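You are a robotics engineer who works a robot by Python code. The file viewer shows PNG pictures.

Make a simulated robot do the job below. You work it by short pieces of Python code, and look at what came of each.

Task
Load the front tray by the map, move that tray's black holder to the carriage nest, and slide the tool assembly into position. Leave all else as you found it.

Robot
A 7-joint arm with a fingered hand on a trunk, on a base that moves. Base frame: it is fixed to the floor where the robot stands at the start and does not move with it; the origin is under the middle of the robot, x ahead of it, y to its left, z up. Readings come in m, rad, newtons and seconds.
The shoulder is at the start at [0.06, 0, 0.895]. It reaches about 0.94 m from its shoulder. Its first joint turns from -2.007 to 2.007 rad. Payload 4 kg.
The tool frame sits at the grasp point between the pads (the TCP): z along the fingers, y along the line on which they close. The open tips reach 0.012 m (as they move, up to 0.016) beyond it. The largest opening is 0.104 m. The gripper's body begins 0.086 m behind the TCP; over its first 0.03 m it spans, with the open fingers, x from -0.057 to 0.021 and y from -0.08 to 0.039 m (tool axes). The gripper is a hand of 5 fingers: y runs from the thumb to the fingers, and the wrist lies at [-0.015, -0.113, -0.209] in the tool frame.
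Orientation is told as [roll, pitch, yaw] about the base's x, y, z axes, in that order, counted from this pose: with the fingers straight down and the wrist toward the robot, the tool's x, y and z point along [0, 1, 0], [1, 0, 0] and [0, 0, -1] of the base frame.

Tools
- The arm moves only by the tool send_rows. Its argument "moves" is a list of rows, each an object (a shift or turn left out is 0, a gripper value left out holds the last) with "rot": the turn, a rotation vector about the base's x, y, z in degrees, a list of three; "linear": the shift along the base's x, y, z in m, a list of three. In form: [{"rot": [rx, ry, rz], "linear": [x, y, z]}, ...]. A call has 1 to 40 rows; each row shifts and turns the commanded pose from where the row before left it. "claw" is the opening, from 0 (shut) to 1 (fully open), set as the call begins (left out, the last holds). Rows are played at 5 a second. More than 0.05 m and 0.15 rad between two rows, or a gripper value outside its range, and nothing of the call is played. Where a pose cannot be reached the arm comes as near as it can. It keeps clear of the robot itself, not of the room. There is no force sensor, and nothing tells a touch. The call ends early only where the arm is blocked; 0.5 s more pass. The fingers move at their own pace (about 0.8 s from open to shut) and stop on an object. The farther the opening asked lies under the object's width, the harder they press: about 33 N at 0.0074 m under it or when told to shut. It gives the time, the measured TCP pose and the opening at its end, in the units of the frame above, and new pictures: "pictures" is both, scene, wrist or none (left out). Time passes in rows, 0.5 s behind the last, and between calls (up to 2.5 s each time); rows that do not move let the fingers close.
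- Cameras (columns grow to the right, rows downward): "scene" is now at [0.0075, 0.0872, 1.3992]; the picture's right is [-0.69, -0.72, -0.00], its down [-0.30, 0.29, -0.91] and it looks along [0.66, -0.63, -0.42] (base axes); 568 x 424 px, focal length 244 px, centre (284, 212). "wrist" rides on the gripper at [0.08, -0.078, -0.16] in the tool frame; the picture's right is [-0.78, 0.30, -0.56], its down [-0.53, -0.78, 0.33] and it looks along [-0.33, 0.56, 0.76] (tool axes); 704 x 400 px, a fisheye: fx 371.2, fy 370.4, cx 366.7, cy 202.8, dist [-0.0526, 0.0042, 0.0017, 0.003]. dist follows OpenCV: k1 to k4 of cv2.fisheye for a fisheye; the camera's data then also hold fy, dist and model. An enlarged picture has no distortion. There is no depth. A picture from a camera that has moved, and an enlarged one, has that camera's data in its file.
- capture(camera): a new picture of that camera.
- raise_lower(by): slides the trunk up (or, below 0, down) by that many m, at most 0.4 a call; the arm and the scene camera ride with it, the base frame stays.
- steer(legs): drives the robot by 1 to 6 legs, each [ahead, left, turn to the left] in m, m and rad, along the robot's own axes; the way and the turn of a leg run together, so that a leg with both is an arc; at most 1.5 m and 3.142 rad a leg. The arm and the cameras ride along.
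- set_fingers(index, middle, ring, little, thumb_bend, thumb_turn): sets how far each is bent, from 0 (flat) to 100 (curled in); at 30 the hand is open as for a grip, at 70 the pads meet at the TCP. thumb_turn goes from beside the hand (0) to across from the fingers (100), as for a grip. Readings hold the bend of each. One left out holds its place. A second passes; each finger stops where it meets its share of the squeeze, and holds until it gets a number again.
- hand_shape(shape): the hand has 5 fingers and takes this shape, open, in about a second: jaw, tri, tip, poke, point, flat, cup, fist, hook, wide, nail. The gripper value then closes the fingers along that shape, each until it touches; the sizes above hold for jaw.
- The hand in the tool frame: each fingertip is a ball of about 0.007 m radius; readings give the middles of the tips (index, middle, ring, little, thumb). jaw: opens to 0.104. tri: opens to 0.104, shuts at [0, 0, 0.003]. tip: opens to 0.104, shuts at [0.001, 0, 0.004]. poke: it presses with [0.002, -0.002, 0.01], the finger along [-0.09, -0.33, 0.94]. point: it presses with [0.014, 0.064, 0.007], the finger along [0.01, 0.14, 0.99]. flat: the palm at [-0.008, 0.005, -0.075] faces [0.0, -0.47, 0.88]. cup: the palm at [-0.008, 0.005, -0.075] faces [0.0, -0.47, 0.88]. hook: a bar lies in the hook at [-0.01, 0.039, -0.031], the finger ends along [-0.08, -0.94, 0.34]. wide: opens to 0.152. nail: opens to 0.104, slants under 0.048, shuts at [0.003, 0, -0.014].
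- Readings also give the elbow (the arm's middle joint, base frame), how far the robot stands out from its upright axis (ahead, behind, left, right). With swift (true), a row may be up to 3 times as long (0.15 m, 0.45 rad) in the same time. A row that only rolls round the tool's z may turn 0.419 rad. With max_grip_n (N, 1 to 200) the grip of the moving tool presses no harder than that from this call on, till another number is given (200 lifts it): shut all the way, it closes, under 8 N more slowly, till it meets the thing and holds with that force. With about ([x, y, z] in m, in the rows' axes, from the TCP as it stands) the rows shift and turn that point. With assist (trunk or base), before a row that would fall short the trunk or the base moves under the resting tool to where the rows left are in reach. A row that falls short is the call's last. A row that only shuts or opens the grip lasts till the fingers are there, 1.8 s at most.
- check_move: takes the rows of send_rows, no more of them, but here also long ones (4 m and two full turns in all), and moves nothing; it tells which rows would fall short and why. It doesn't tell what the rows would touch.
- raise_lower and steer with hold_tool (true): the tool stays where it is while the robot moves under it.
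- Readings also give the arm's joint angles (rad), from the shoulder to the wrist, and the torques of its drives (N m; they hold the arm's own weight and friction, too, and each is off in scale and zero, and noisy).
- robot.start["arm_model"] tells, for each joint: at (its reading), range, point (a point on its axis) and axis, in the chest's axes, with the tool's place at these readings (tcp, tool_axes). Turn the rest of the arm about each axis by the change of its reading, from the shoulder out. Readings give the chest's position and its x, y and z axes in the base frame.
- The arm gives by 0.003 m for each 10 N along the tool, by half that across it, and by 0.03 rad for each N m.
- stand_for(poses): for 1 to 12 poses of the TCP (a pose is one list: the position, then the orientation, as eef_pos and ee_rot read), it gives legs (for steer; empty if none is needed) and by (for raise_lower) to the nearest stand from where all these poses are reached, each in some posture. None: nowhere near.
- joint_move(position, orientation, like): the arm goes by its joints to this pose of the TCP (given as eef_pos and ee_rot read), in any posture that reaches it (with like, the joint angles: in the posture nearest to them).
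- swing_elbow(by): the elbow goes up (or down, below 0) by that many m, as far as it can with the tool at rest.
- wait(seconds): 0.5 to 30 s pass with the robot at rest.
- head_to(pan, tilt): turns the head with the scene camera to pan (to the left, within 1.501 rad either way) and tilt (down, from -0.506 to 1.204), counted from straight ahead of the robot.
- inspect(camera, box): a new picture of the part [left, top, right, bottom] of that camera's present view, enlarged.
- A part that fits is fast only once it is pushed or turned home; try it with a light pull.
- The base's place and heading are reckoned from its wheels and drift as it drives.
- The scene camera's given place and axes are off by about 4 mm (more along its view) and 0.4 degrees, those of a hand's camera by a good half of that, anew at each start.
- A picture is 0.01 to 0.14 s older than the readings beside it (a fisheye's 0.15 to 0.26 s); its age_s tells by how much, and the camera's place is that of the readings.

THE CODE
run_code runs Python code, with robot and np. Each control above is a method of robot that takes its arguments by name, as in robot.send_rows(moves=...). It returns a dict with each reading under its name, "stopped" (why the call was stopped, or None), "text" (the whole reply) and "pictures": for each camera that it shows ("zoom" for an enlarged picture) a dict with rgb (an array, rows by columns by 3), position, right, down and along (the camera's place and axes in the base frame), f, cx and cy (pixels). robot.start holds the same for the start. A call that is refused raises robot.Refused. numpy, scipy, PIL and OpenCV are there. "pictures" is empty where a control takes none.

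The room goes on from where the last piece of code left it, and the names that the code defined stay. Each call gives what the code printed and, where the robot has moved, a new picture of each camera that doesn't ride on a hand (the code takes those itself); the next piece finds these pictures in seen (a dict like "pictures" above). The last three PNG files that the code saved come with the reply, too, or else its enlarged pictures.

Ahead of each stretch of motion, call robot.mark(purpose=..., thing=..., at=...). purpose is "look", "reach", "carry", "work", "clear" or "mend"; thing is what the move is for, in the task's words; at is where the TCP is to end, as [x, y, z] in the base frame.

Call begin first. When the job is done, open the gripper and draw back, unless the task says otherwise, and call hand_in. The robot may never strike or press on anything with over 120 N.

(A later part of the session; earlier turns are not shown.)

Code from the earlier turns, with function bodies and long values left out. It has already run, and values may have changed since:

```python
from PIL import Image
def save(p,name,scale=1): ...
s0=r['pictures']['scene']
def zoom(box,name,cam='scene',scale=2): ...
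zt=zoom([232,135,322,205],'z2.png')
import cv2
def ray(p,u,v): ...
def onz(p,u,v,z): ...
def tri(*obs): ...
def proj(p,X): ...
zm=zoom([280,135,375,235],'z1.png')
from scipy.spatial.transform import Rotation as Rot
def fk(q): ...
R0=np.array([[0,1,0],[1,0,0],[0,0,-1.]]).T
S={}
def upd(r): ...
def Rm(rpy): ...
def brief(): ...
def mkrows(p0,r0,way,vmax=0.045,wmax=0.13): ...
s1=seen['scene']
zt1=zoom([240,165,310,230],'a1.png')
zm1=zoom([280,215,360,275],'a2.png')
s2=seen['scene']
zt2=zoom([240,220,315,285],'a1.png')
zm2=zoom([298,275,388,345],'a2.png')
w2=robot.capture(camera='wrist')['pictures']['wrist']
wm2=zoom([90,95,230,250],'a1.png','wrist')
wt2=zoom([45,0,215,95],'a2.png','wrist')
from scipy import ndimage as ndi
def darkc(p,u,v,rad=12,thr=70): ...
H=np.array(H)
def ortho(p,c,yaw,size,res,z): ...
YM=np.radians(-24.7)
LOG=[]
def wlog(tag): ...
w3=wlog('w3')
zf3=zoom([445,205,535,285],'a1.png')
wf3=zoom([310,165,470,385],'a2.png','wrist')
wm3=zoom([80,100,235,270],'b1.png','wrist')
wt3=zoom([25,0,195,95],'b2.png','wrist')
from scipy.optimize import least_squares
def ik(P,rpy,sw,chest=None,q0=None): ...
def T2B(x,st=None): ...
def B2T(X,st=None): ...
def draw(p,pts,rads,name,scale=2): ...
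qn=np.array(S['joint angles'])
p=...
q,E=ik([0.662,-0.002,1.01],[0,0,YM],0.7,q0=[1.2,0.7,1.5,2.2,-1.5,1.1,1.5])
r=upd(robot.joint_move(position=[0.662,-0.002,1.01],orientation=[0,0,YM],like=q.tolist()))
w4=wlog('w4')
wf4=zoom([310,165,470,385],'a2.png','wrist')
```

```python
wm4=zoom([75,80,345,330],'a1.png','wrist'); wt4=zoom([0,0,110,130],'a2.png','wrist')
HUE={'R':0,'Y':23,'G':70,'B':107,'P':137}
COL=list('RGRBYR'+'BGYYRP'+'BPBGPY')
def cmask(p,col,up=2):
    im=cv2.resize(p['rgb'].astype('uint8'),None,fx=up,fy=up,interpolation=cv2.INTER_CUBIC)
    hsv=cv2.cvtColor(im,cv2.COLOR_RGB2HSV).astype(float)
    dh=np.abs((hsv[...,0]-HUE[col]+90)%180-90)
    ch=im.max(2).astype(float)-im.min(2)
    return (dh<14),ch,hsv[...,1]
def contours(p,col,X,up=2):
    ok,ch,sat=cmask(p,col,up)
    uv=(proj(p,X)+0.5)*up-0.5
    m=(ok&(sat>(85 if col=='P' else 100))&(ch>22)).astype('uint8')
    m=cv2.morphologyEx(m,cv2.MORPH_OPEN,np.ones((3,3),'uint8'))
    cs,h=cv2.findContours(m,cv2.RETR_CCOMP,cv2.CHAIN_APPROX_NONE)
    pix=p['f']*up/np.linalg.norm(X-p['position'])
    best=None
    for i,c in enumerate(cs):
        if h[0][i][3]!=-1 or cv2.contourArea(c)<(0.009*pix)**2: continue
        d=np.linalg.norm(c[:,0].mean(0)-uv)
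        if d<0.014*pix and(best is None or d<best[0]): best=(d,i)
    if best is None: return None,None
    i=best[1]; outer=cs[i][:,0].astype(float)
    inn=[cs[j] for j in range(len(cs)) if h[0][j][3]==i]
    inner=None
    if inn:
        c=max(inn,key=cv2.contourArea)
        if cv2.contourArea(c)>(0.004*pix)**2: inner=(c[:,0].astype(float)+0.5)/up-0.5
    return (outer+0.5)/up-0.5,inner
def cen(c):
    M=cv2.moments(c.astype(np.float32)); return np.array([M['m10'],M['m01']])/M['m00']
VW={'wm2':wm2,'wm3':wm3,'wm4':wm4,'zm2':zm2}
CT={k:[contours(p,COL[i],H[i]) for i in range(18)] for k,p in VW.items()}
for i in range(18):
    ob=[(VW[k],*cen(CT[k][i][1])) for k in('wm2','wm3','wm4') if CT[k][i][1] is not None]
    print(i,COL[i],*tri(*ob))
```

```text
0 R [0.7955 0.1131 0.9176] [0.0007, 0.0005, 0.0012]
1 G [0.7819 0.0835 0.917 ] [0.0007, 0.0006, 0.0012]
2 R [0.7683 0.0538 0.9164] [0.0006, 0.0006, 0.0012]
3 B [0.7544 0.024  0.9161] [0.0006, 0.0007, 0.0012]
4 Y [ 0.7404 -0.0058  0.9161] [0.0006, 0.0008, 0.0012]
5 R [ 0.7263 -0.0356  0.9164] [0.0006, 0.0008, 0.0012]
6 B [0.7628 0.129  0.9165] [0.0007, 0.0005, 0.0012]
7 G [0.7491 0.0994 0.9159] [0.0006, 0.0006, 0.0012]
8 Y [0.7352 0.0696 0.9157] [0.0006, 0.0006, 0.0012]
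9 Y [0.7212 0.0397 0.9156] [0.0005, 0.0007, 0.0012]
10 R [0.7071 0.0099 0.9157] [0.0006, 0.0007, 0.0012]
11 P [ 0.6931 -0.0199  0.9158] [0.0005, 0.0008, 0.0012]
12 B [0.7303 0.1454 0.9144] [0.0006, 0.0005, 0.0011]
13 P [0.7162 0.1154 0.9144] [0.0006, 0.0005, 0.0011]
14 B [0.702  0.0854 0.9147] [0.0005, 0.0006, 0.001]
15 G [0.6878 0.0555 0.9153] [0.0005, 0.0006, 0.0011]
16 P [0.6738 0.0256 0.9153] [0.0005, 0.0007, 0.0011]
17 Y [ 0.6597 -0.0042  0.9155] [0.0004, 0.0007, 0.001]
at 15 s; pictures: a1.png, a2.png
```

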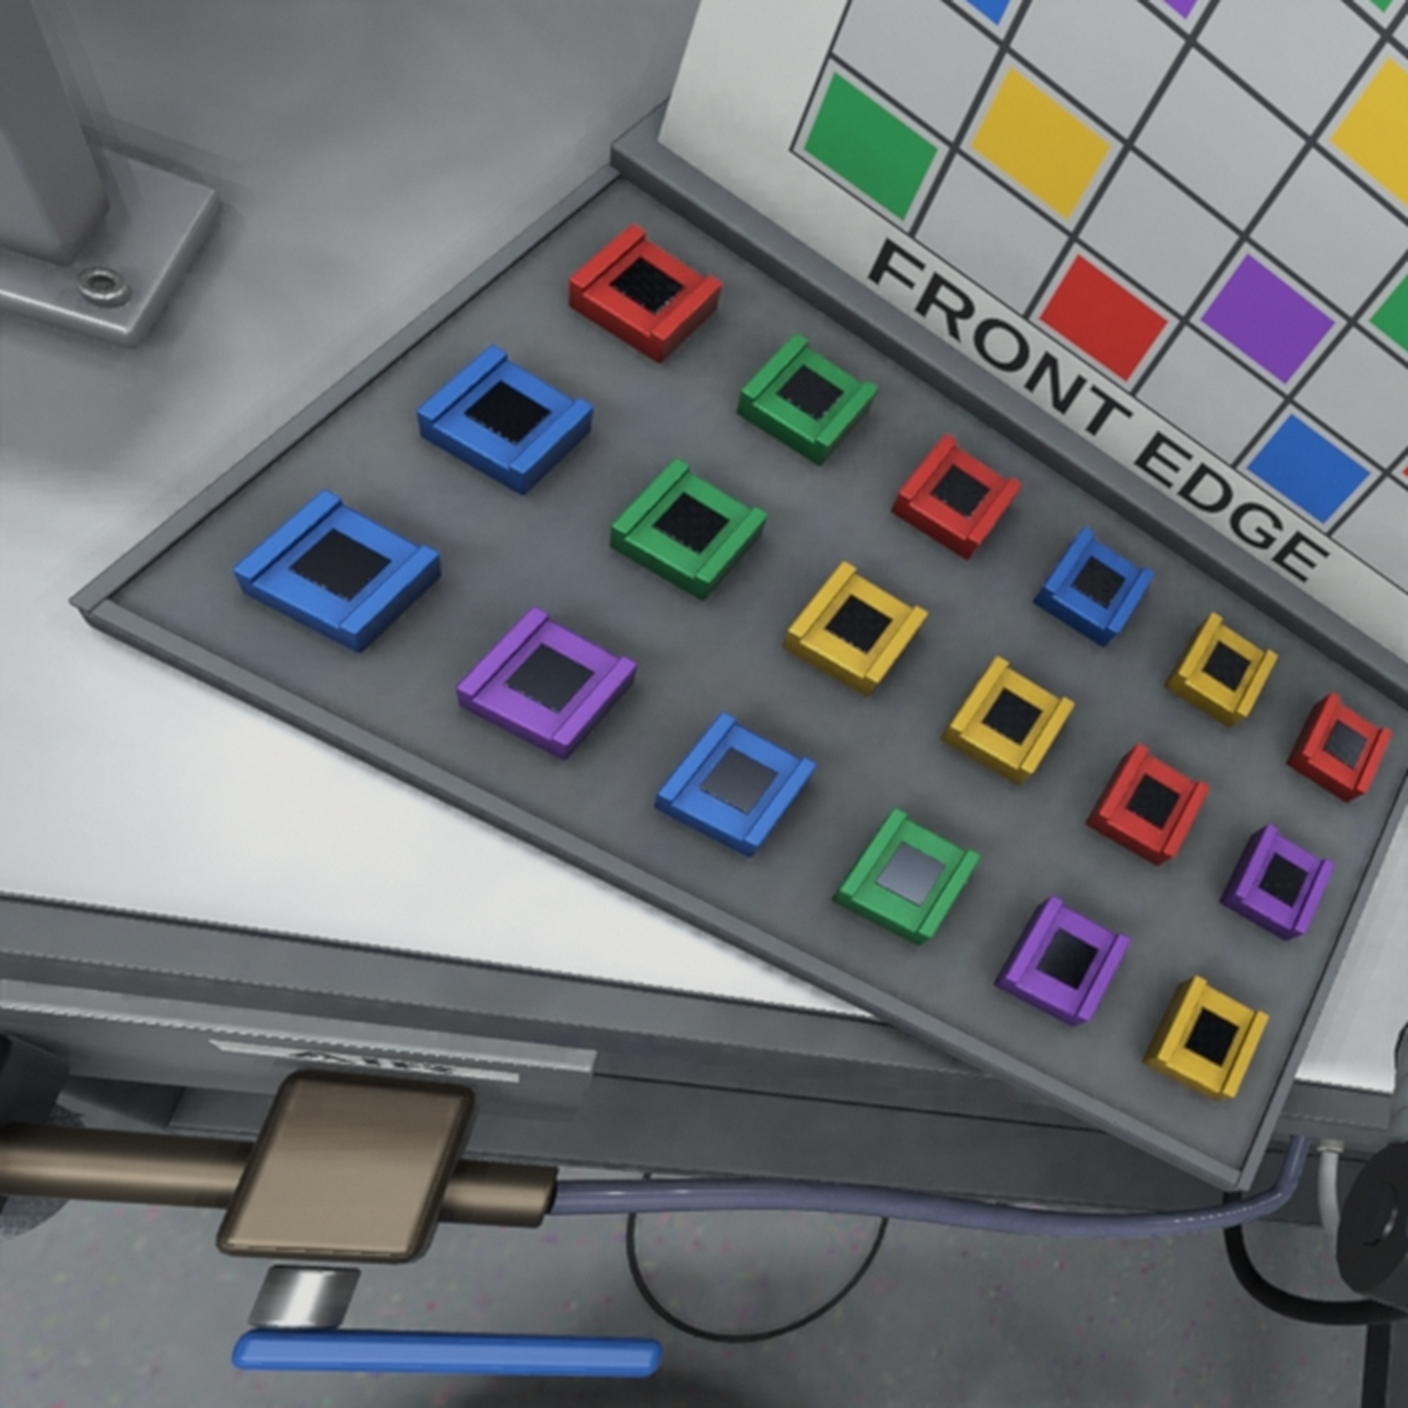

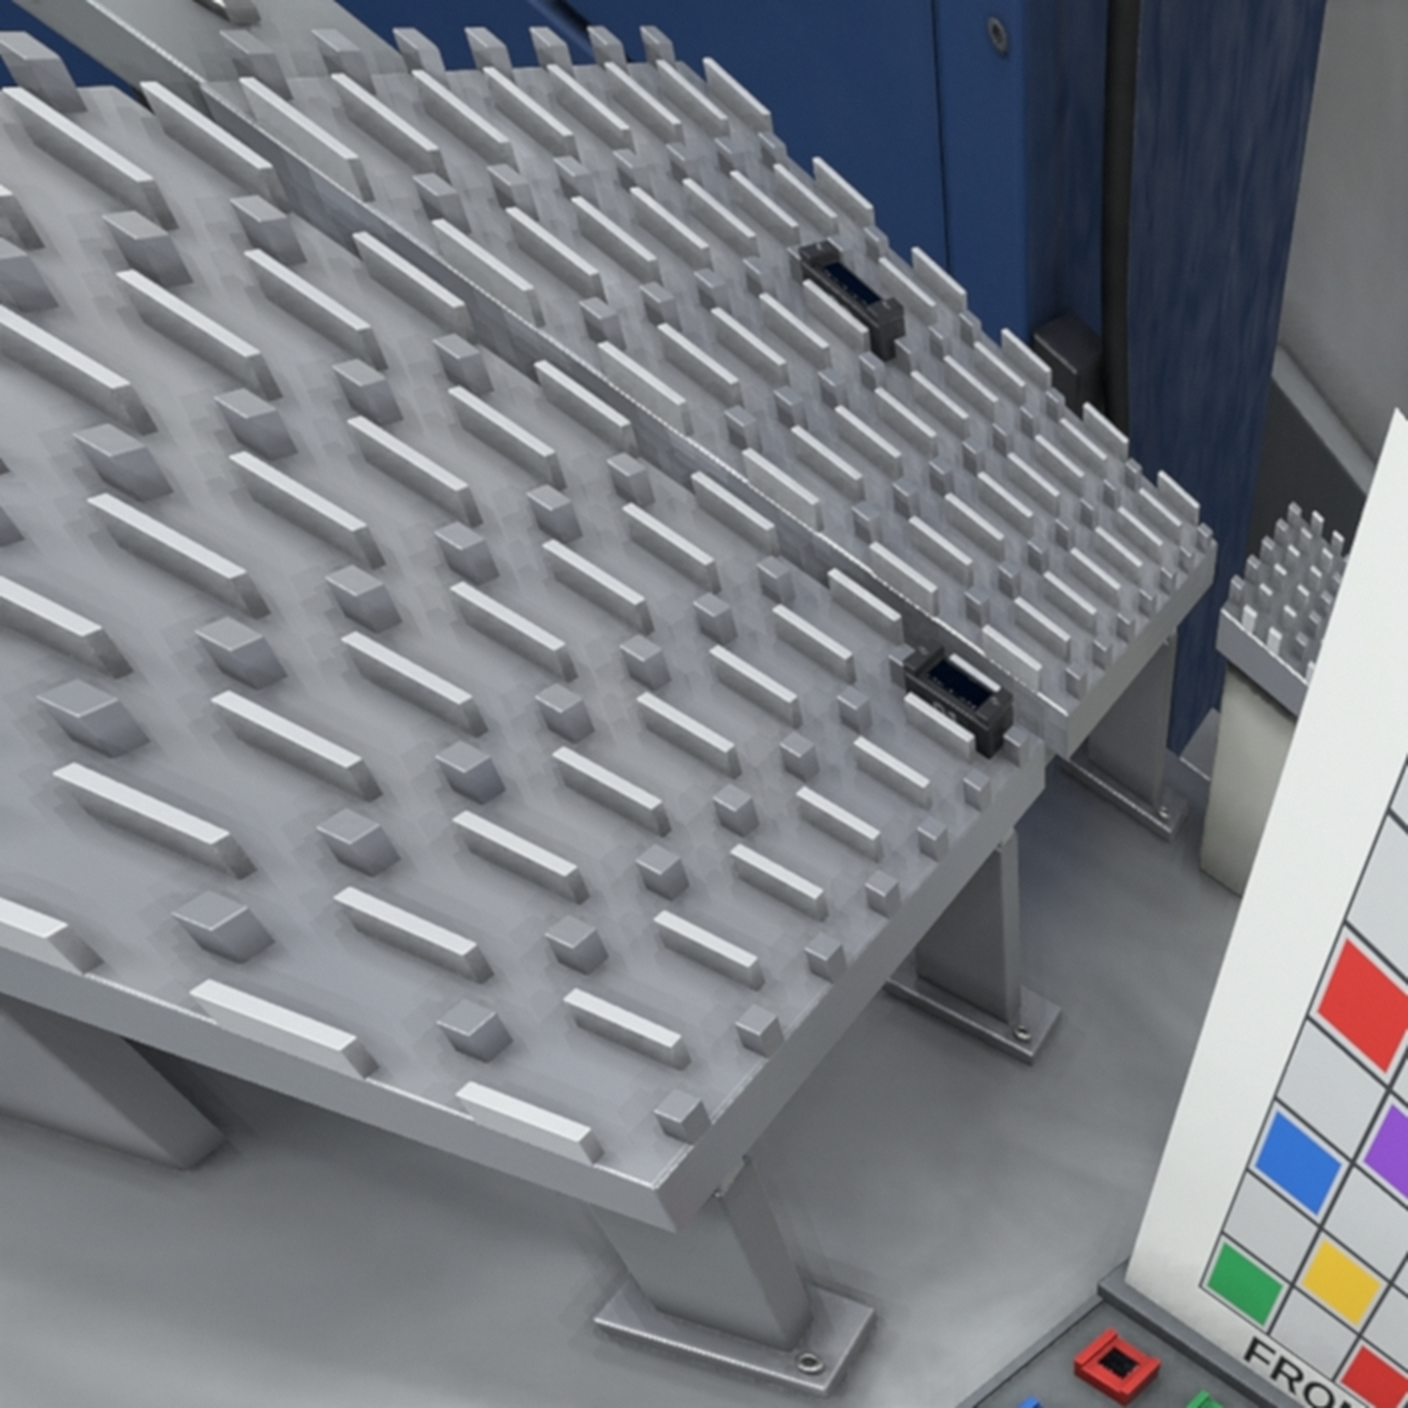

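```python
def axes(y): return np.array([np.cos(y),np.sin(y),0]),np.array([-np.sin(y),np.cos(y),0])
def ribs(T):
    a,b=axes(T[3]); i,j=np.mgrid[0:8,0:6]
    return (T[:3]+((3.5-i)*T[4])[...,None]*a+((2.5-j)*T[5])[...,None]*b).reshape(-1,3)
def sup(M):
    a,b=axes(M[3]); i,j=np.mgrid[0:3,0:6]
    return (M[:3]+((1-i)*M[4])[...,None]*a+((2.5-j)*M[5])[...,None]*b).reshape(-1,3)
def find_ribs(p,T,win=(0.006,0.0115),res=0.0002,minc=18):
    a,b=axes(T[3]);out={}
    g=p['rgb'].astype(np.float32).min(2); hh,ww=g.shape
    ii,jj=np.mgrid[-int(win[0]/res):int(win[0]/res)+1,-int(win[1]/res):int(win[1]/res)+1]
    for k,X in enumerate(ribs(T)):
        if (X-p['position'])@p['along']<0.02: continue
        P=X+(ii*res)[...,None]*a+(jj*res)[...,None]*b
        uv=proj(p,P).astype(np.float32)
        c=uv[uv.shape[0]//2,uv.shape[1]//2]
        if not(3<c[0]<ww-3 and 3<c[1]<hh-3): continue
        s=cv2.remap(g,uv[...,0],uv[...,1],cv2.INTER_LINEAR)
        top=np.percentile(s,94); bg=np.percentile(s,68)
        if top-bg<minc: continue
        m=s>(0.55*top+0.45*bg); lab,n=ndi.label(m)
        if n==0: continue
        ar=ndi.sum(m,lab,range(1,n+1)); L=lab==np.argmax(ar)+1
        if L[0].any() or L[-1].any() or L[:,0].any() or L[:,-1].any(): continue
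        ln=np.sqrt(12)*jj[L].std()*res; wd=np.sqrt(12)*ii[L].std()*res
        if not(0.0122<ln<0.0150 and 0.0022<wd<0.0046): continue
        out[k]=(proj(p,P[L].mean(0)),ln,wd)
    return out
def shift(p,d):  # d: translation in camera axes, rotation in camera axes
    A=np.array([p['right'],p['down'],p['along']]).T
    U,_,Vt=np.linalg.svd(A);A=U@Vt
    B=A@Rot.from_rotvec(d[3:]).as_matrix()
    q=dict(p);q['position']=p['position']+A@d[:3];q['right'],q['down'],q['along']=B.T;return q
def homfit(p,pts,idx):
    # tray pose from a few clicked ribs
    def f(x): return (proj(p,ribs(np.r_[x,0.0275,0.0248])[idx])-np.array(pts)/2).ravel()
    s=least_squares(f,[0.86,0.25,0.995,-0.11]); return np.r_[s.x,0.0275,0.0248]
idx=[0,5,42,47]
TV={'wt2':(wt2,[(925,440),(1233,712),(287,579),(749,927)],idx),
    'wt3':(wt3,[(918,917),(1152,1111),(449,1034),(835,1282)],[0,5,42,47]),
    'wt4':(wt4,[(975,673),(527,1114),(277,1015),(623,1019),(940,720)],[5,47,46,41,11]),
    'zt2':(zt2,[(418,117),(870,163),(224,650),(776,717)],idx),
    'zt1':(zt1,[(390,357),(676,382),(231,683),(650,724)],[0,4,42,47]),
    'zt':(zt,[(355,311),(643,328),(188,570),(616,603)],[0,4,42,47])}
RB={}
for k,(p,pts,ix) in TV.items():
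    T=homfit(p,pts,ix); RB[k]=find_ribs(p,T); print(k,T,len(RB[k]),np.mean([v[1:] for v in RB[k].values()],0) if RB[k] else '')
```

```text
wt2 [ 0.8602  0.25    0.9957 -0.1218  0.0275  0.0248] 48 [0.0132 0.0035]
wt3 [ 0.862   0.2516  0.9942 -0.1242  0.0275  0.0248] 48 [0.0132 0.0035]
wt4 [ 0.8594  0.248   1.0014 -0.1167  0.0275  0.0248] 32 [0.0133 0.0037]
zt2 [ 0.8628  0.2523  0.9927 -0.1147  0.0275  0.0248] 48 [0.0131 0.0036]
zt1 [ 0.865   0.2535  0.9923 -0.1158  0.0275  0.0248] 47 [0.013  0.0037]
zt [ 0.8663  0.2535  0.9923 -0.1159  0.0275  0.0248] 47 [0.013  0.0039]
at 15 s; pictures: none, as the robot has not moved
```

```python
def camA(p):
    A=np.array([p['right'],p['down'],p['along']]).T;U,_,Vt=np.linalg.svd(A);return U@Vt
def mounts():
    ps=[];Rs=[]
    for tag,st,p in LOG:
        ps.append(B2T(p['position'],st));Rs.append(Rm(st['ee_rot']).T@camA(p))
    return np.array(ps),Rot.from_matrix(Rs)
ps,Rs=mounts(); print(ps,(Rs*Rs.mean().inv()).as_rotvec())
MP=np.array([0.0797,-0.0782,-0.1595]);MR=Rs.mean().as_matrix()
def toolest(st,p):
    # fuse the TCP reading and the camera reading
    R1=Rm(st['ee_rot']);R2=camA(p)@MR.T
    R=Rot.from_matrix([R1,R2]).mean(weights=[0.7,0.3]).as_matrix()
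    P2=p['position']-R2@MP
    return 0.75*np.array(st['eef_pos'])+0.25*P2,R
def wcam(z,ref,P,R,m):
    # picture z (taken with the same readings as ref) from tool pose P,R and mount error m
    A=R@MR@Rot.from_rotvec(m[3:]).as_matrix()
    B=A@camA(ref).T@camA(z)
    q=dict(z);q['position']=P+R@(MP+m[:3]);q['right'],q['down'],q['along']=B.T;return q
def inner_obs(name):
    return {i:cen(c[1]) for i,c in enumerate(CT[name]) if c[1] is not None}
VW['zm1']=zm1;VW['zm']=zm
CT['zm1']=[contours(zm1,COL[i],H[i]+[-0.003,0,0.005]) for i in range(18)];CT['zm']=[contours(zm,COL[i],H[i]+[-0.003,0,0.005]) for i in range(18)]
FT=np.array([[0.0015,0.0213,-0.0140],[0.0015,-0.0218,-0.0148]])
WV=[dict(st=LOG[0][1],ref=w2,obs=[(wm2,'S',inner_obs('wm2')),(wt2,'T',{k:v[0] for k,v in RB['wt2'].items()})]),
    dict(st=LOG[1][1],ref=w3,obs=[(wm3,'S',inner_obs('wm3')),(wt3,'T',{k:v[0] for k,v in RB['wt3'].items()})]),
    dict(st=LOG[2][1],ref=w4,obs=[(wm4,'S',inner_obs('wm4')),(wt4,'T',{k:v[0] for k,v in RB['wt4'].items()})])]
SV=[dict(old=True,obs=[(zm,'S',inner_obs('zm')),(zt,'T',{k:v[0] for k,v in RB['zt'].items()})],ref=s0),
    dict(old=True,obs=[(zm1,'S',inner_obs('zm1')),(zt1,'T',{k:v[0] for k,v in RB['zt1'].items()})],ref=s1),
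    dict(old=False,obs=[(zm2,'S',inner_obs('zm2')),(zt2,'T',{k:v[0] for k,v in RB['zt2'].items()})],ref=s2)]
def scam(z,ref,d,base=None):
    c=shift(ref,d);B=camA(c)@camA(ref).T@camA(z);P=c['position']
    if base is not None:
        Rz=Rot.from_rotvec([0,0,base[2]]).as_matrix();P=Rz@P+[base[0],base[1],0];B=Rz@B
    q=dict(z);q['position']=P;q['right'],q['down'],q['along']=B.T;return q
def BA(verbose=True):
    nw,ns=len(WV),len(SV)
    te=[toolest(v['st'],v['ref']) for v in WV]
    def un(x): return x[:6],x[6:12],x[12:18],x[18:24],x[24:27],x[27:27+6*nw].reshape(nw,6),x[27+6*nw:].reshape(ns,6)
    def f(x,rep=False):
        M,T,mw,ms,base,dw,ds=un(x);pts={'S':sup(M),'T':ribs(T)};res=[];rp=[]
        for v,(P,R),d in zip(WV,te,dw):
            P=P+d[:3];R=Rot.from_rotvec(d[3:]).as_matrix()@R
            for z,k,o in v['obs']:
                if not o: continue
                c=wcam(z,v['ref'],P,R,mw);e=proj(c,pts[k][list(o)])-np.array(list(o.values()))
                res.append(e.ravel()/(1.2 if k=='T' else 1.0));rp.append(round(e.std(),2))
        for v,d in zip(SV,ds):
            for z,k,o in v['obs']:
                if not o: continue
                c=scam(z,v['ref'],ms+d,base if v['old'] else None);e=proj(c,pts[k][list(o)])-np.array(list(o.values()))
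                res.append(e.ravel()/1.5);rp.append(round(e.std(),2))
        c=wcam(wf4,w4,np.zeros(3),np.eye(3),mw);e=proj(c,FT)-np.array([[640,378],[508,808]])/2;res.append(e.ravel()/4);rp.append(e)
        P,R=te[1];P=P+dw[1][:3];R=Rot.from_rotvec(dw[1][3:]).as_matrix()@R
        c=scam(zf3,s2,ms);e=proj(c,P+FT@R.T)-np.array([[298,492],[365,605]])/2;res.append(e.ravel()/5);rp.append(e)
        res+=[mw/np.r_[[0.0025]*3,[0.004]*3],ms/np.r_[0.004,0.004,0.008,[0.007]*3],base/[0.004,0.004,0.004],(dw/np.r_[[0.0006]*3,[0.0013]*3]).ravel(),(ds/np.r_[[0.0005]*3,[0.0007]*3]).ravel()]
        return rp if rep else np.concatenate(res)
    x0=np.r_[0.73,0.055,0.912,YM,0.037,0.033,0.86,0.25,0.996,-0.118,0.0275,0.0248,np.zeros(15+6*nw+6*ns)]
    s=least_squares(f,x0,x_scale=0.001,loss='soft_l1',f_scale=2.5)
    sd=np.sqrt(np.diag(np.linalg.inv(s.jac.T@s.jac)))
    out=un(s.x)
    if verbose:
        for n,a,b in zip(['M','T','mw','ms','base'],out,un(sd)): print(n,np.round(a,5).tolist(),'+-',b)
        print(out[5],out[6],f(s.x,True))
    return out
M,T,mw,ms,base,dw,ds=BA()
```

```text
[[ 0.0783 -0.0788 -0.1568]
 [ 0.0811 -0.078  -0.1585]
 [ 0.08   -0.078  -0.1609]] [[ 0.0008  0.0002 -0.001 ]
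 [ 0.0007 -0.0027  0.0033]
 [-0.0015  0.0025 -0.0023]]
M [0.7287, 0.05521, 0.9169, -0.43824, 0.03703, 0.033] +- [0.0009 0.0011 0.0017 0.0031 0.0001 0.0001]
T [0.85843, 0.24794, 1.00248, -0.12065, 0.02743, 0.02467] +- [0.0014 0.0015 0.0017 0.0033 0.0001 0.0001]
mw [0.0006, -4e-05, -0.00129, 0.00076, 0.0006, -0.00098] +- [0.0009 0.0009 0.0015 0.0021 0.0018 0.0024]
ms [0.00048, -0.00356, -0.00654, 0.00099, 0.00503, 0.00137] +- [0.002  0.0017 0.002  0.0015 0.0028 0.0023]
base [-0.00103, 0.00046, -0.00043] +- [0.0012 0.0015 0.0014]
[[-0.0007 -0.001   0.0001 -0.0006  0.0001 -0.0001]
 [ 0.0009  0.0003 -0.0007 -0.0006  0.0004 -0.0009]
 [-0.0001  0.0006  0.0005  0.001  -0.0008  0.001 ]] [[ 0.      0.     -0.     -0.0001  0.      0.    ]
 [-0.     -0.      0.      0.0001 -0.0001 -0.    ]
 [ 0.     -0.0001  0.0001  0.0001  0.     -0.0001]] [np.float64(0.09), np.float64(0.15), np.float64(0.09), np.float64(0.11), np.float64(0.12), np.float64(0.15), np.float64(0.15), np.float64(0.16), np.float64(0.14), np.float64(0.15), np.float64(0.11), np.float64(0.15), array([[ 2.759 , -3.1764],
       [-1.1972, -0.4726]]), array([[-15.2793, -11.6778],
       [ 14.1693,  21.7632]])]
at 15 s; pictures: none, as the robot has not moved
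```

```python
from scipy.spatial import ConvexHull
def box(x0,x1,y0,y1,z0,z1): return np.array([[x,y,z] for x in(x0,x1) for y in(y0,y1) for z in(z0,z1)])
def parts(D):
    L,W,Hb,Hr,wr,s=D   # origin: middle of the sample's top
    return [box(-L/2,L/2,-W/2,W/2,-Hb,-0.0003),box(-L/2,L/2,W/2-wr,W/2,-0.001,Hr),box(-L/2,L/2,-W/2,-W/2+wr,-0.001,Hr)],np.array([[s/2,s/2,0],[s/2,-s/2,0],[-s/2,-s/2,0],[-s/2,s/2,0]])
def sdist(uv,pts):
    eq=ConvexHull(uv).equations; return (pts@eq[:,:2].T+eq[:,2]).max(1)
def hres(p,X,R,D,ct):
    ps,sq=parts(D);o,i=ct;r=[]
    r.append(np.min([sdist(proj(p,X+b@R.T),o) for b in ps],0))
    if i is not None: r.append(sdist(proj(p,X+sq@R.T),i))
    return r
def Rz(y): return Rot.from_rotvec([0,0,y]).as_matrix()
def fixedcam(k,z):
    v=WV[k];P,R=toolest(v['st'],v['ref']);d=dw[k];return wcam(z,v['ref'],P+d[:3],Rot.from_rotvec(d[3:]).as_matrix()@R,mw)
cams={'wm2':fixedcam(0,wm2),'wm3':fixedcam(1,wm3),'wm4':fixedcam(2,wm4),'zm2':scam(zm2,s2,ms+ds[2]),'zm':scam(zm,s0,ms+ds[0],base)}
HS=sup(M)
def f(x):
    r=[]
    for k,c in cams.items():
        for i in range(0,18):
            o,n=CT[k][i]
            if o is None or n is None: continue
            a=hres(c,HS[i],Rz(M[3]),x[:6],(o[::4],n[::4])); r+=[a[0]-x[6],a[1]+x[6]]
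    return np.concatenate(r)
s=least_squares(f,[0.019,0.018,0.007,0.0015,0.003,0.009,0],x_scale=[0.001]*6+[1],loss='soft_l1',f_scale=0.5);print(np.round(s.x,5).tolist(),np.std(s.fun));HD=s.x[:6]
def drawh(p,items,name,scale=2,extra=None):
    im=cv2.resize(p['rgb'].astype('uint8'),None,fx=scale,fy=scale,interpolation=cv2.INTER_CUBIC)
    def edges(b,c):
        uv=(proj(p,b)+0.5)*scale-0.5
        for i in range(8):
            for j in(1,2,4):
                if not i&j: cv2.line(im,tuple(np.round(uv[i]*8).astype(int).tolist()),tuple(np.round(uv[i|j]*8).astype(int).tolist()),c,1,cv2.LINE_AA,3)
    for X,R in items:
        for b in parts(HD)[0]: edges(X+b@R.T,(0,255,255))
    for b in extra or []: edges(b,(255,0,0))
    Image.fromarray(im).save(name)
drawh(fixedcam(2,wf4),[(HS[i],Rz(M[3])) for i in(4,5,10,11,17)],'a1.png')
def ribboxes(T,h=0.005,h2=0.005,sel=None):
    out=[];R=Rz(T[3])
    for i in range(8):
        for j in range(6):
            if sel is None or sel(i,j): out.append(T[:3]+(np.array([(3.5-i)*T[4],(2.5-j)*T[5],0])+box(-0.0017,0.0017,-0.0067,0.0067,-h,0))@R.T)
    for i in range(7):
        for j in range(7):
            if sel is None or sel(i,j): out.append(T[:3]+(np.array([(3-i)*T[4],(3-j)*T[5],0])+box(-0.0033,0.0033,-0.0017,0.0017,-h,h2-h))@R.T)
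    return out
a,b=axes(T[3]);BK=T[:3]+3*T[4]*a-2.5*T[5]*b+[0,0,-0.005+HD[2]]
drawh(fixedcam(2,wt4),[(BK,Rz(T[3]))],'a2.png',extra=ribboxes(T,sel=lambda i,j:j>=3 and i%2==1 or i==6))
```

```text
[0.01746, 0.01738, 0.00678, 0.0019, 0.00226, 0.0084, 0.27284] 0.5956594663210772
at 15 s; pictures: a1.png, a2.png
```

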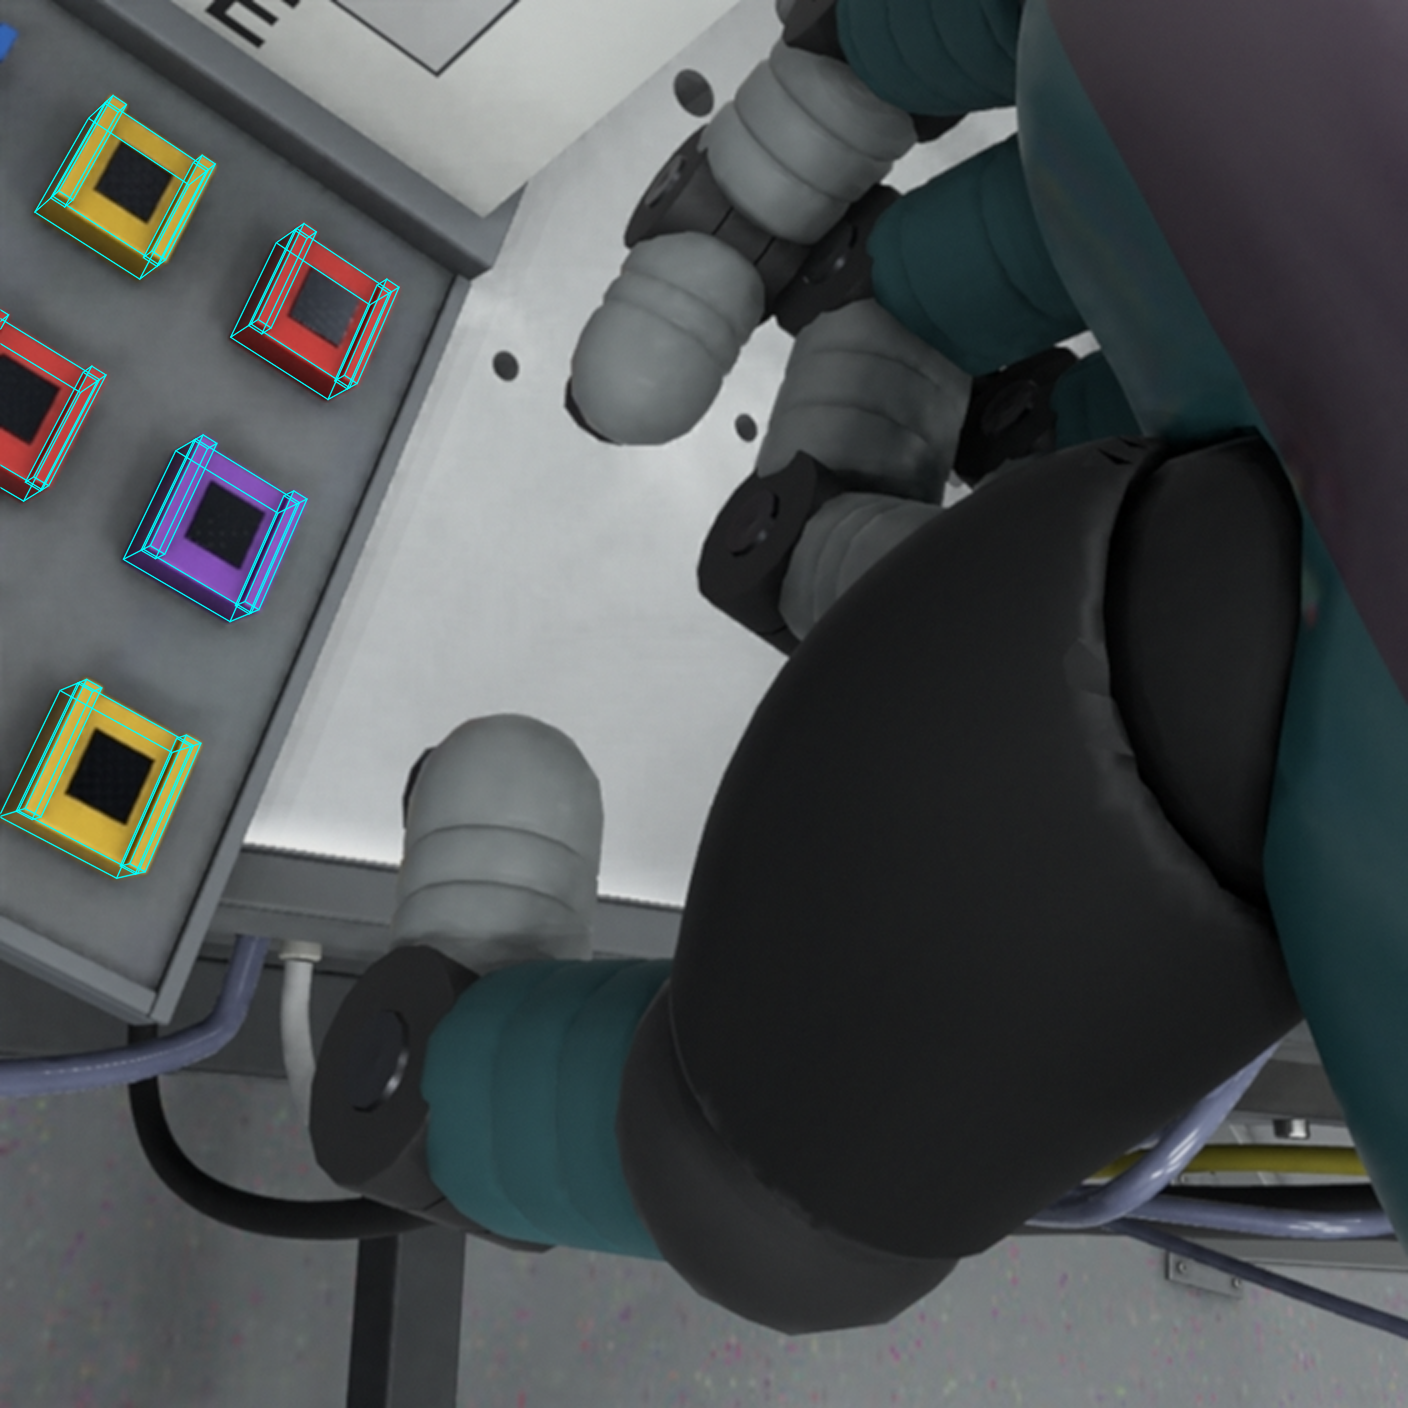

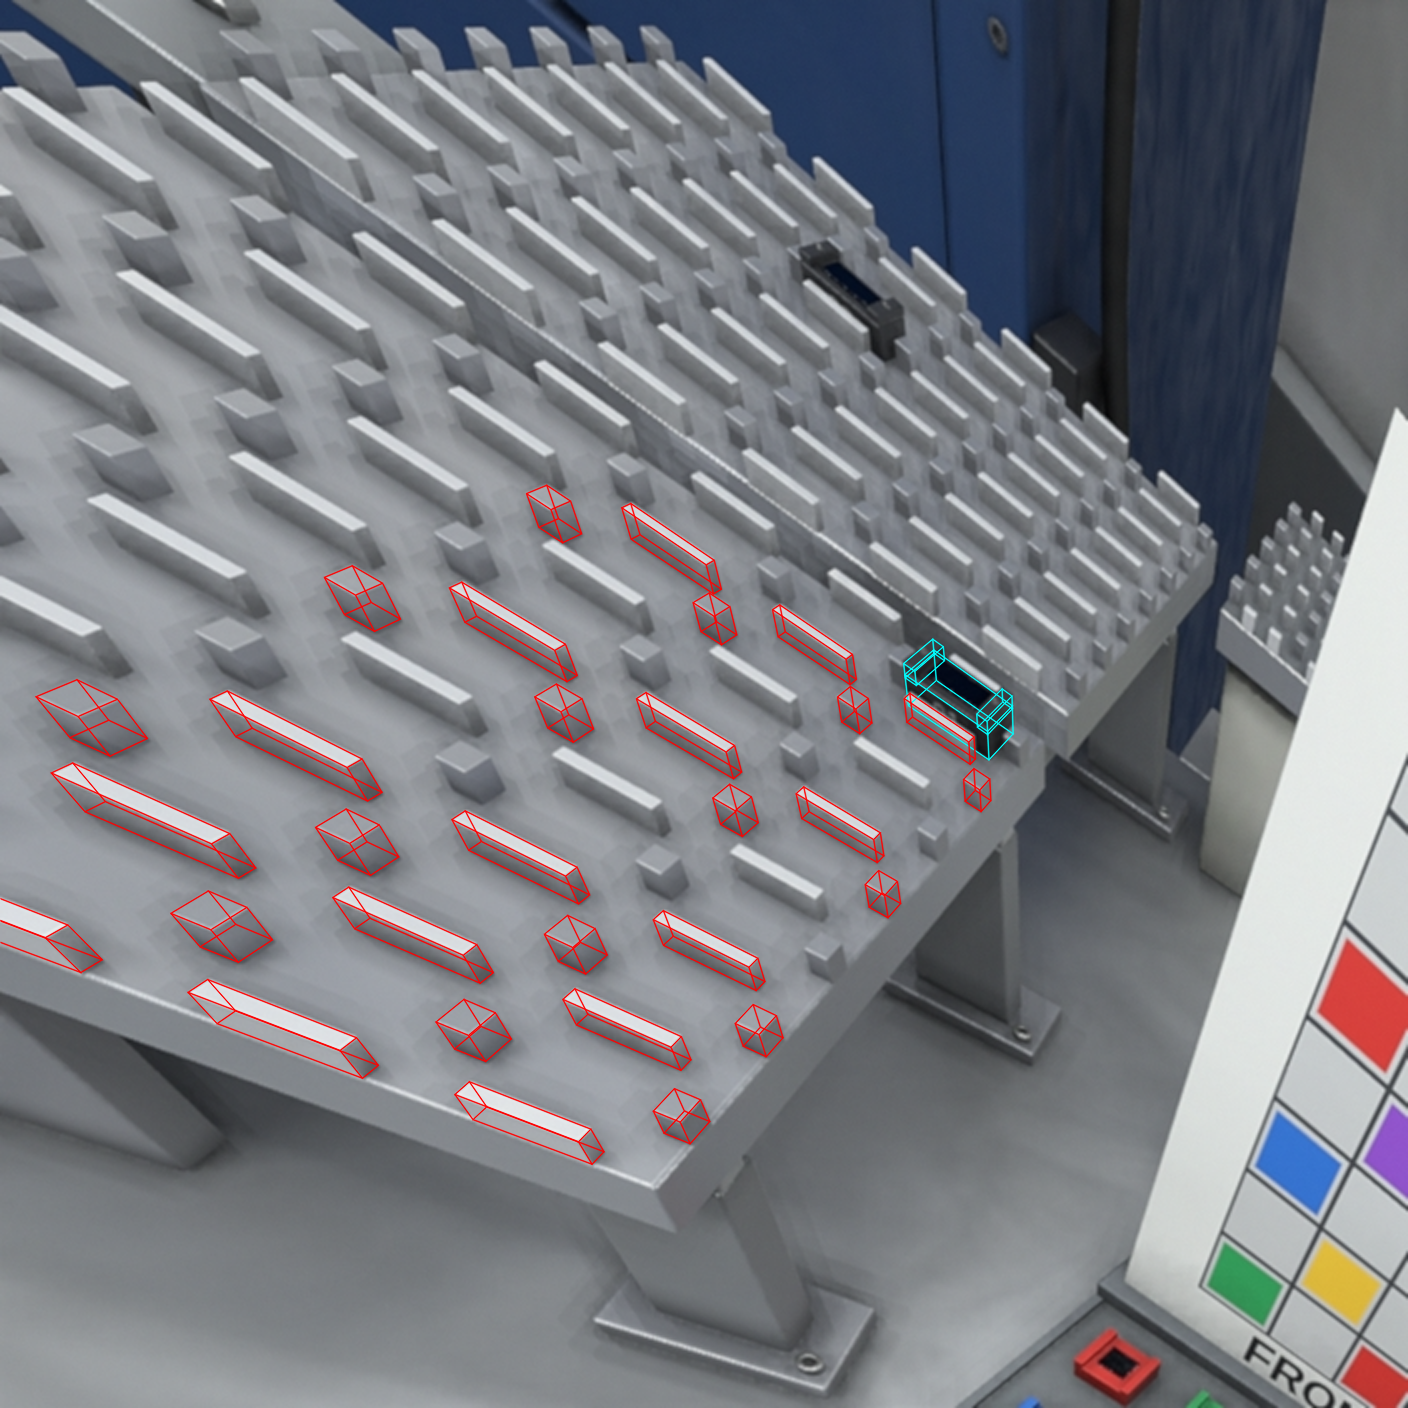

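```python
CMD={'p':np.array([0.662,-0.002,1.01]),'R':Rm([0,0,YM])}
from scipy.spatial.transform import Slerp
def plan(way,vmax=0.042,acc=0.013,v0=0.008,v1=0.004,blend=0.04,wmax=0.13):
    P=[CMD['p']]+[np.array(w[0],float) for w in way];Rl=[CMD['R']]
    for w in way: Rl.append(Rl[-1] if w[1] is None else (w[1] if np.ndim(w[1])==2 else Rm(w[1])))
    V=[np.r_[p,Rot.from_matrix(R@Rl[0].T).as_rotvec()*vmax/wmax] for p,R in zip(P,Rl)]
    def ln(d): return np.maximum(np.linalg.norm(d[...,:3],axis=-1),np.linalg.norm(d[...,3:],axis=-1))
    pts=[V[0]]
    for i in range(1,len(V)-1):
        l0,l1=ln(V[i]-V[i-1]),ln(V[i+1]-V[i]);bl=way[i-1][2] if len(way[i-1])>2 else blend
        A=V[i]+(V[i-1]-V[i])*min(0.5,bl/max(l0,1e-9));B=V[i]+(V[i+1]-V[i])*min(0.5,bl/max(l1,1e-9))
        for t in np.linspace(0,1,12): pts.append((1-t)**2*A+2*t*(1-t)*V[i]+t*t*B)
    pts.append(V[-1]);pts=np.array(pts);s=np.r_[0,np.cumsum(ln(np.diff(pts,axis=0)))];L=s[-1]
    if L<1e-6: return [],(P[-1],Rl[-1]),np.array([P[-1]])
    n=1
    while True:
        k=np.arange(n);v=np.minimum(np.minimum(v0+acc*k,v1+0.75*acc*k[::-1]),vmax)
        if v.sum()>=L: break
        n+=1
    ss=np.r_[0,np.cumsum(v)*L/v.sum()]
    Q=np.stack([np.interp(ss,s,pts[:,d]) for d in range(6)],1)
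    Rq=[Rot.from_rotvec(q[3:]*wmax/vmax) for q in Q]
    rows=[{'linear':(Q[i+1,:3]-Q[i,:3]).tolist(),'rot':(Rq[i+1]*Rq[i].inv()).as_rotvec(degrees=True).tolist()} for i in range(n)]
    return rows,(P[-1],Rl[-1]),Q[:,:3]
Z={'linear':[0,0,0],'rot':[0,0,0]}
def go(way,settle=1,**kw):
    pk={k:kw.pop(k) for k in list(kw) if k in('vmax','acc','v0','v1','blend','wmax')}
    rows,end,Q=plan(way,**pk);rows=rows+[Z]*settle
    c=robot.check_move(moves=rows)['text']
    if not c.startswith('every row'): raise RuntimeError(c)
    r=upd(robot.send_rows(moves=rows,**kw));CMD['p'],CMD['R']=end
    if r.get('stopped') or 'out of reach' in r['text']: print(r['text']); raise RuntimeError('short')
    return r
def err(): return np.array(S['eef_pos'])-CMD['p'],Rot.from_matrix(Rm(S['ee_rot'])@CMD['R'].T).as_rotvec()
robot.mark(purpose='reach',thing='yellow holder',at=[0.66,-0.004,0.923])
r=upd(robot.hand_shape(shape='tip')); print(r['fingertips'],r['finger_gap'],err())
print(HS[17])
r=go([([HS[17][0],HS[17][1],0.945],[0,0,M[3]])],claw=0.26,settle=2); print(r['text'],err())
w5=wlog('w5'); save(w5,'a1.png',1.6)
wf5=zoom([290,130,490,370],'a2.png','wrist'); wm5=zoom([70,20,370,330],'b1.png','wrist')
```

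```text
[[0.0003, 0.0576, 0.0013], [-0.0091, -0.004, -0.0469], [-0.0245, -0.0069, -0.0552], [-0.0361, -0.0082, -0.0622], [0.0011, -0.0575, 0.0019]] 0.0917 (array([ 0.0002, -0.0001,  0.0005]), array([-0.0047,  0.0066, -0.0019]))
[ 0.6602 -0.0038  0.9169]
time_s: 17.9
eef_pos: [0.6595, -0.0039, 0.9438]
ee_rot: [-0.001, -0.005, -0.439]
finger_gap: 0.0216
shape: tip
bend: [61.0, 93.0, 95.0, 97.0, 62.0, 100.0]
fingertips: [[0.0014, 0.0187, 0.0042], [-0.0091, -0.004, -0.0469], [-0.0248, -0.0068, -0.0558], [-0.0368, -0.0081, -0.0615], [-0.0001, -0.0195, 0.0033]]
joint angles: [1.634, 0.583, 1.822, 2.393, -1.459, 0.846, 1.55]
joint torques: [0.15, -6.16, 2.5, -7.11, -0.99, -0.08, 0.02]
elbow: [0.3052, -0.1435, 1.3347]
joints allow a turn about the tool's z of: [3.491, -4.189]
trunk travel left (down, up): [-0.623, 0.367]
robot x, y, heading: [0.2588, 0.0492, 0.001]
stands out: [0.445, 0.276, 0.276, 0.276]
chest position: [0.2595, 0.0492, 1.0422]
chest axes: [[1.0, -0.0015, -0.0005], [0.0015, 1.0, 0.0], [0.0005, 0.0, 1.0]]
head pan, tilt: [0.049, 0.6] (array([-0.0007, -0.0001, -0.0012]), array([-0.003 , -0.0041, -0.0008]))
at 18 s; pictures: scene, a1.png, a2.png, b1.png
```

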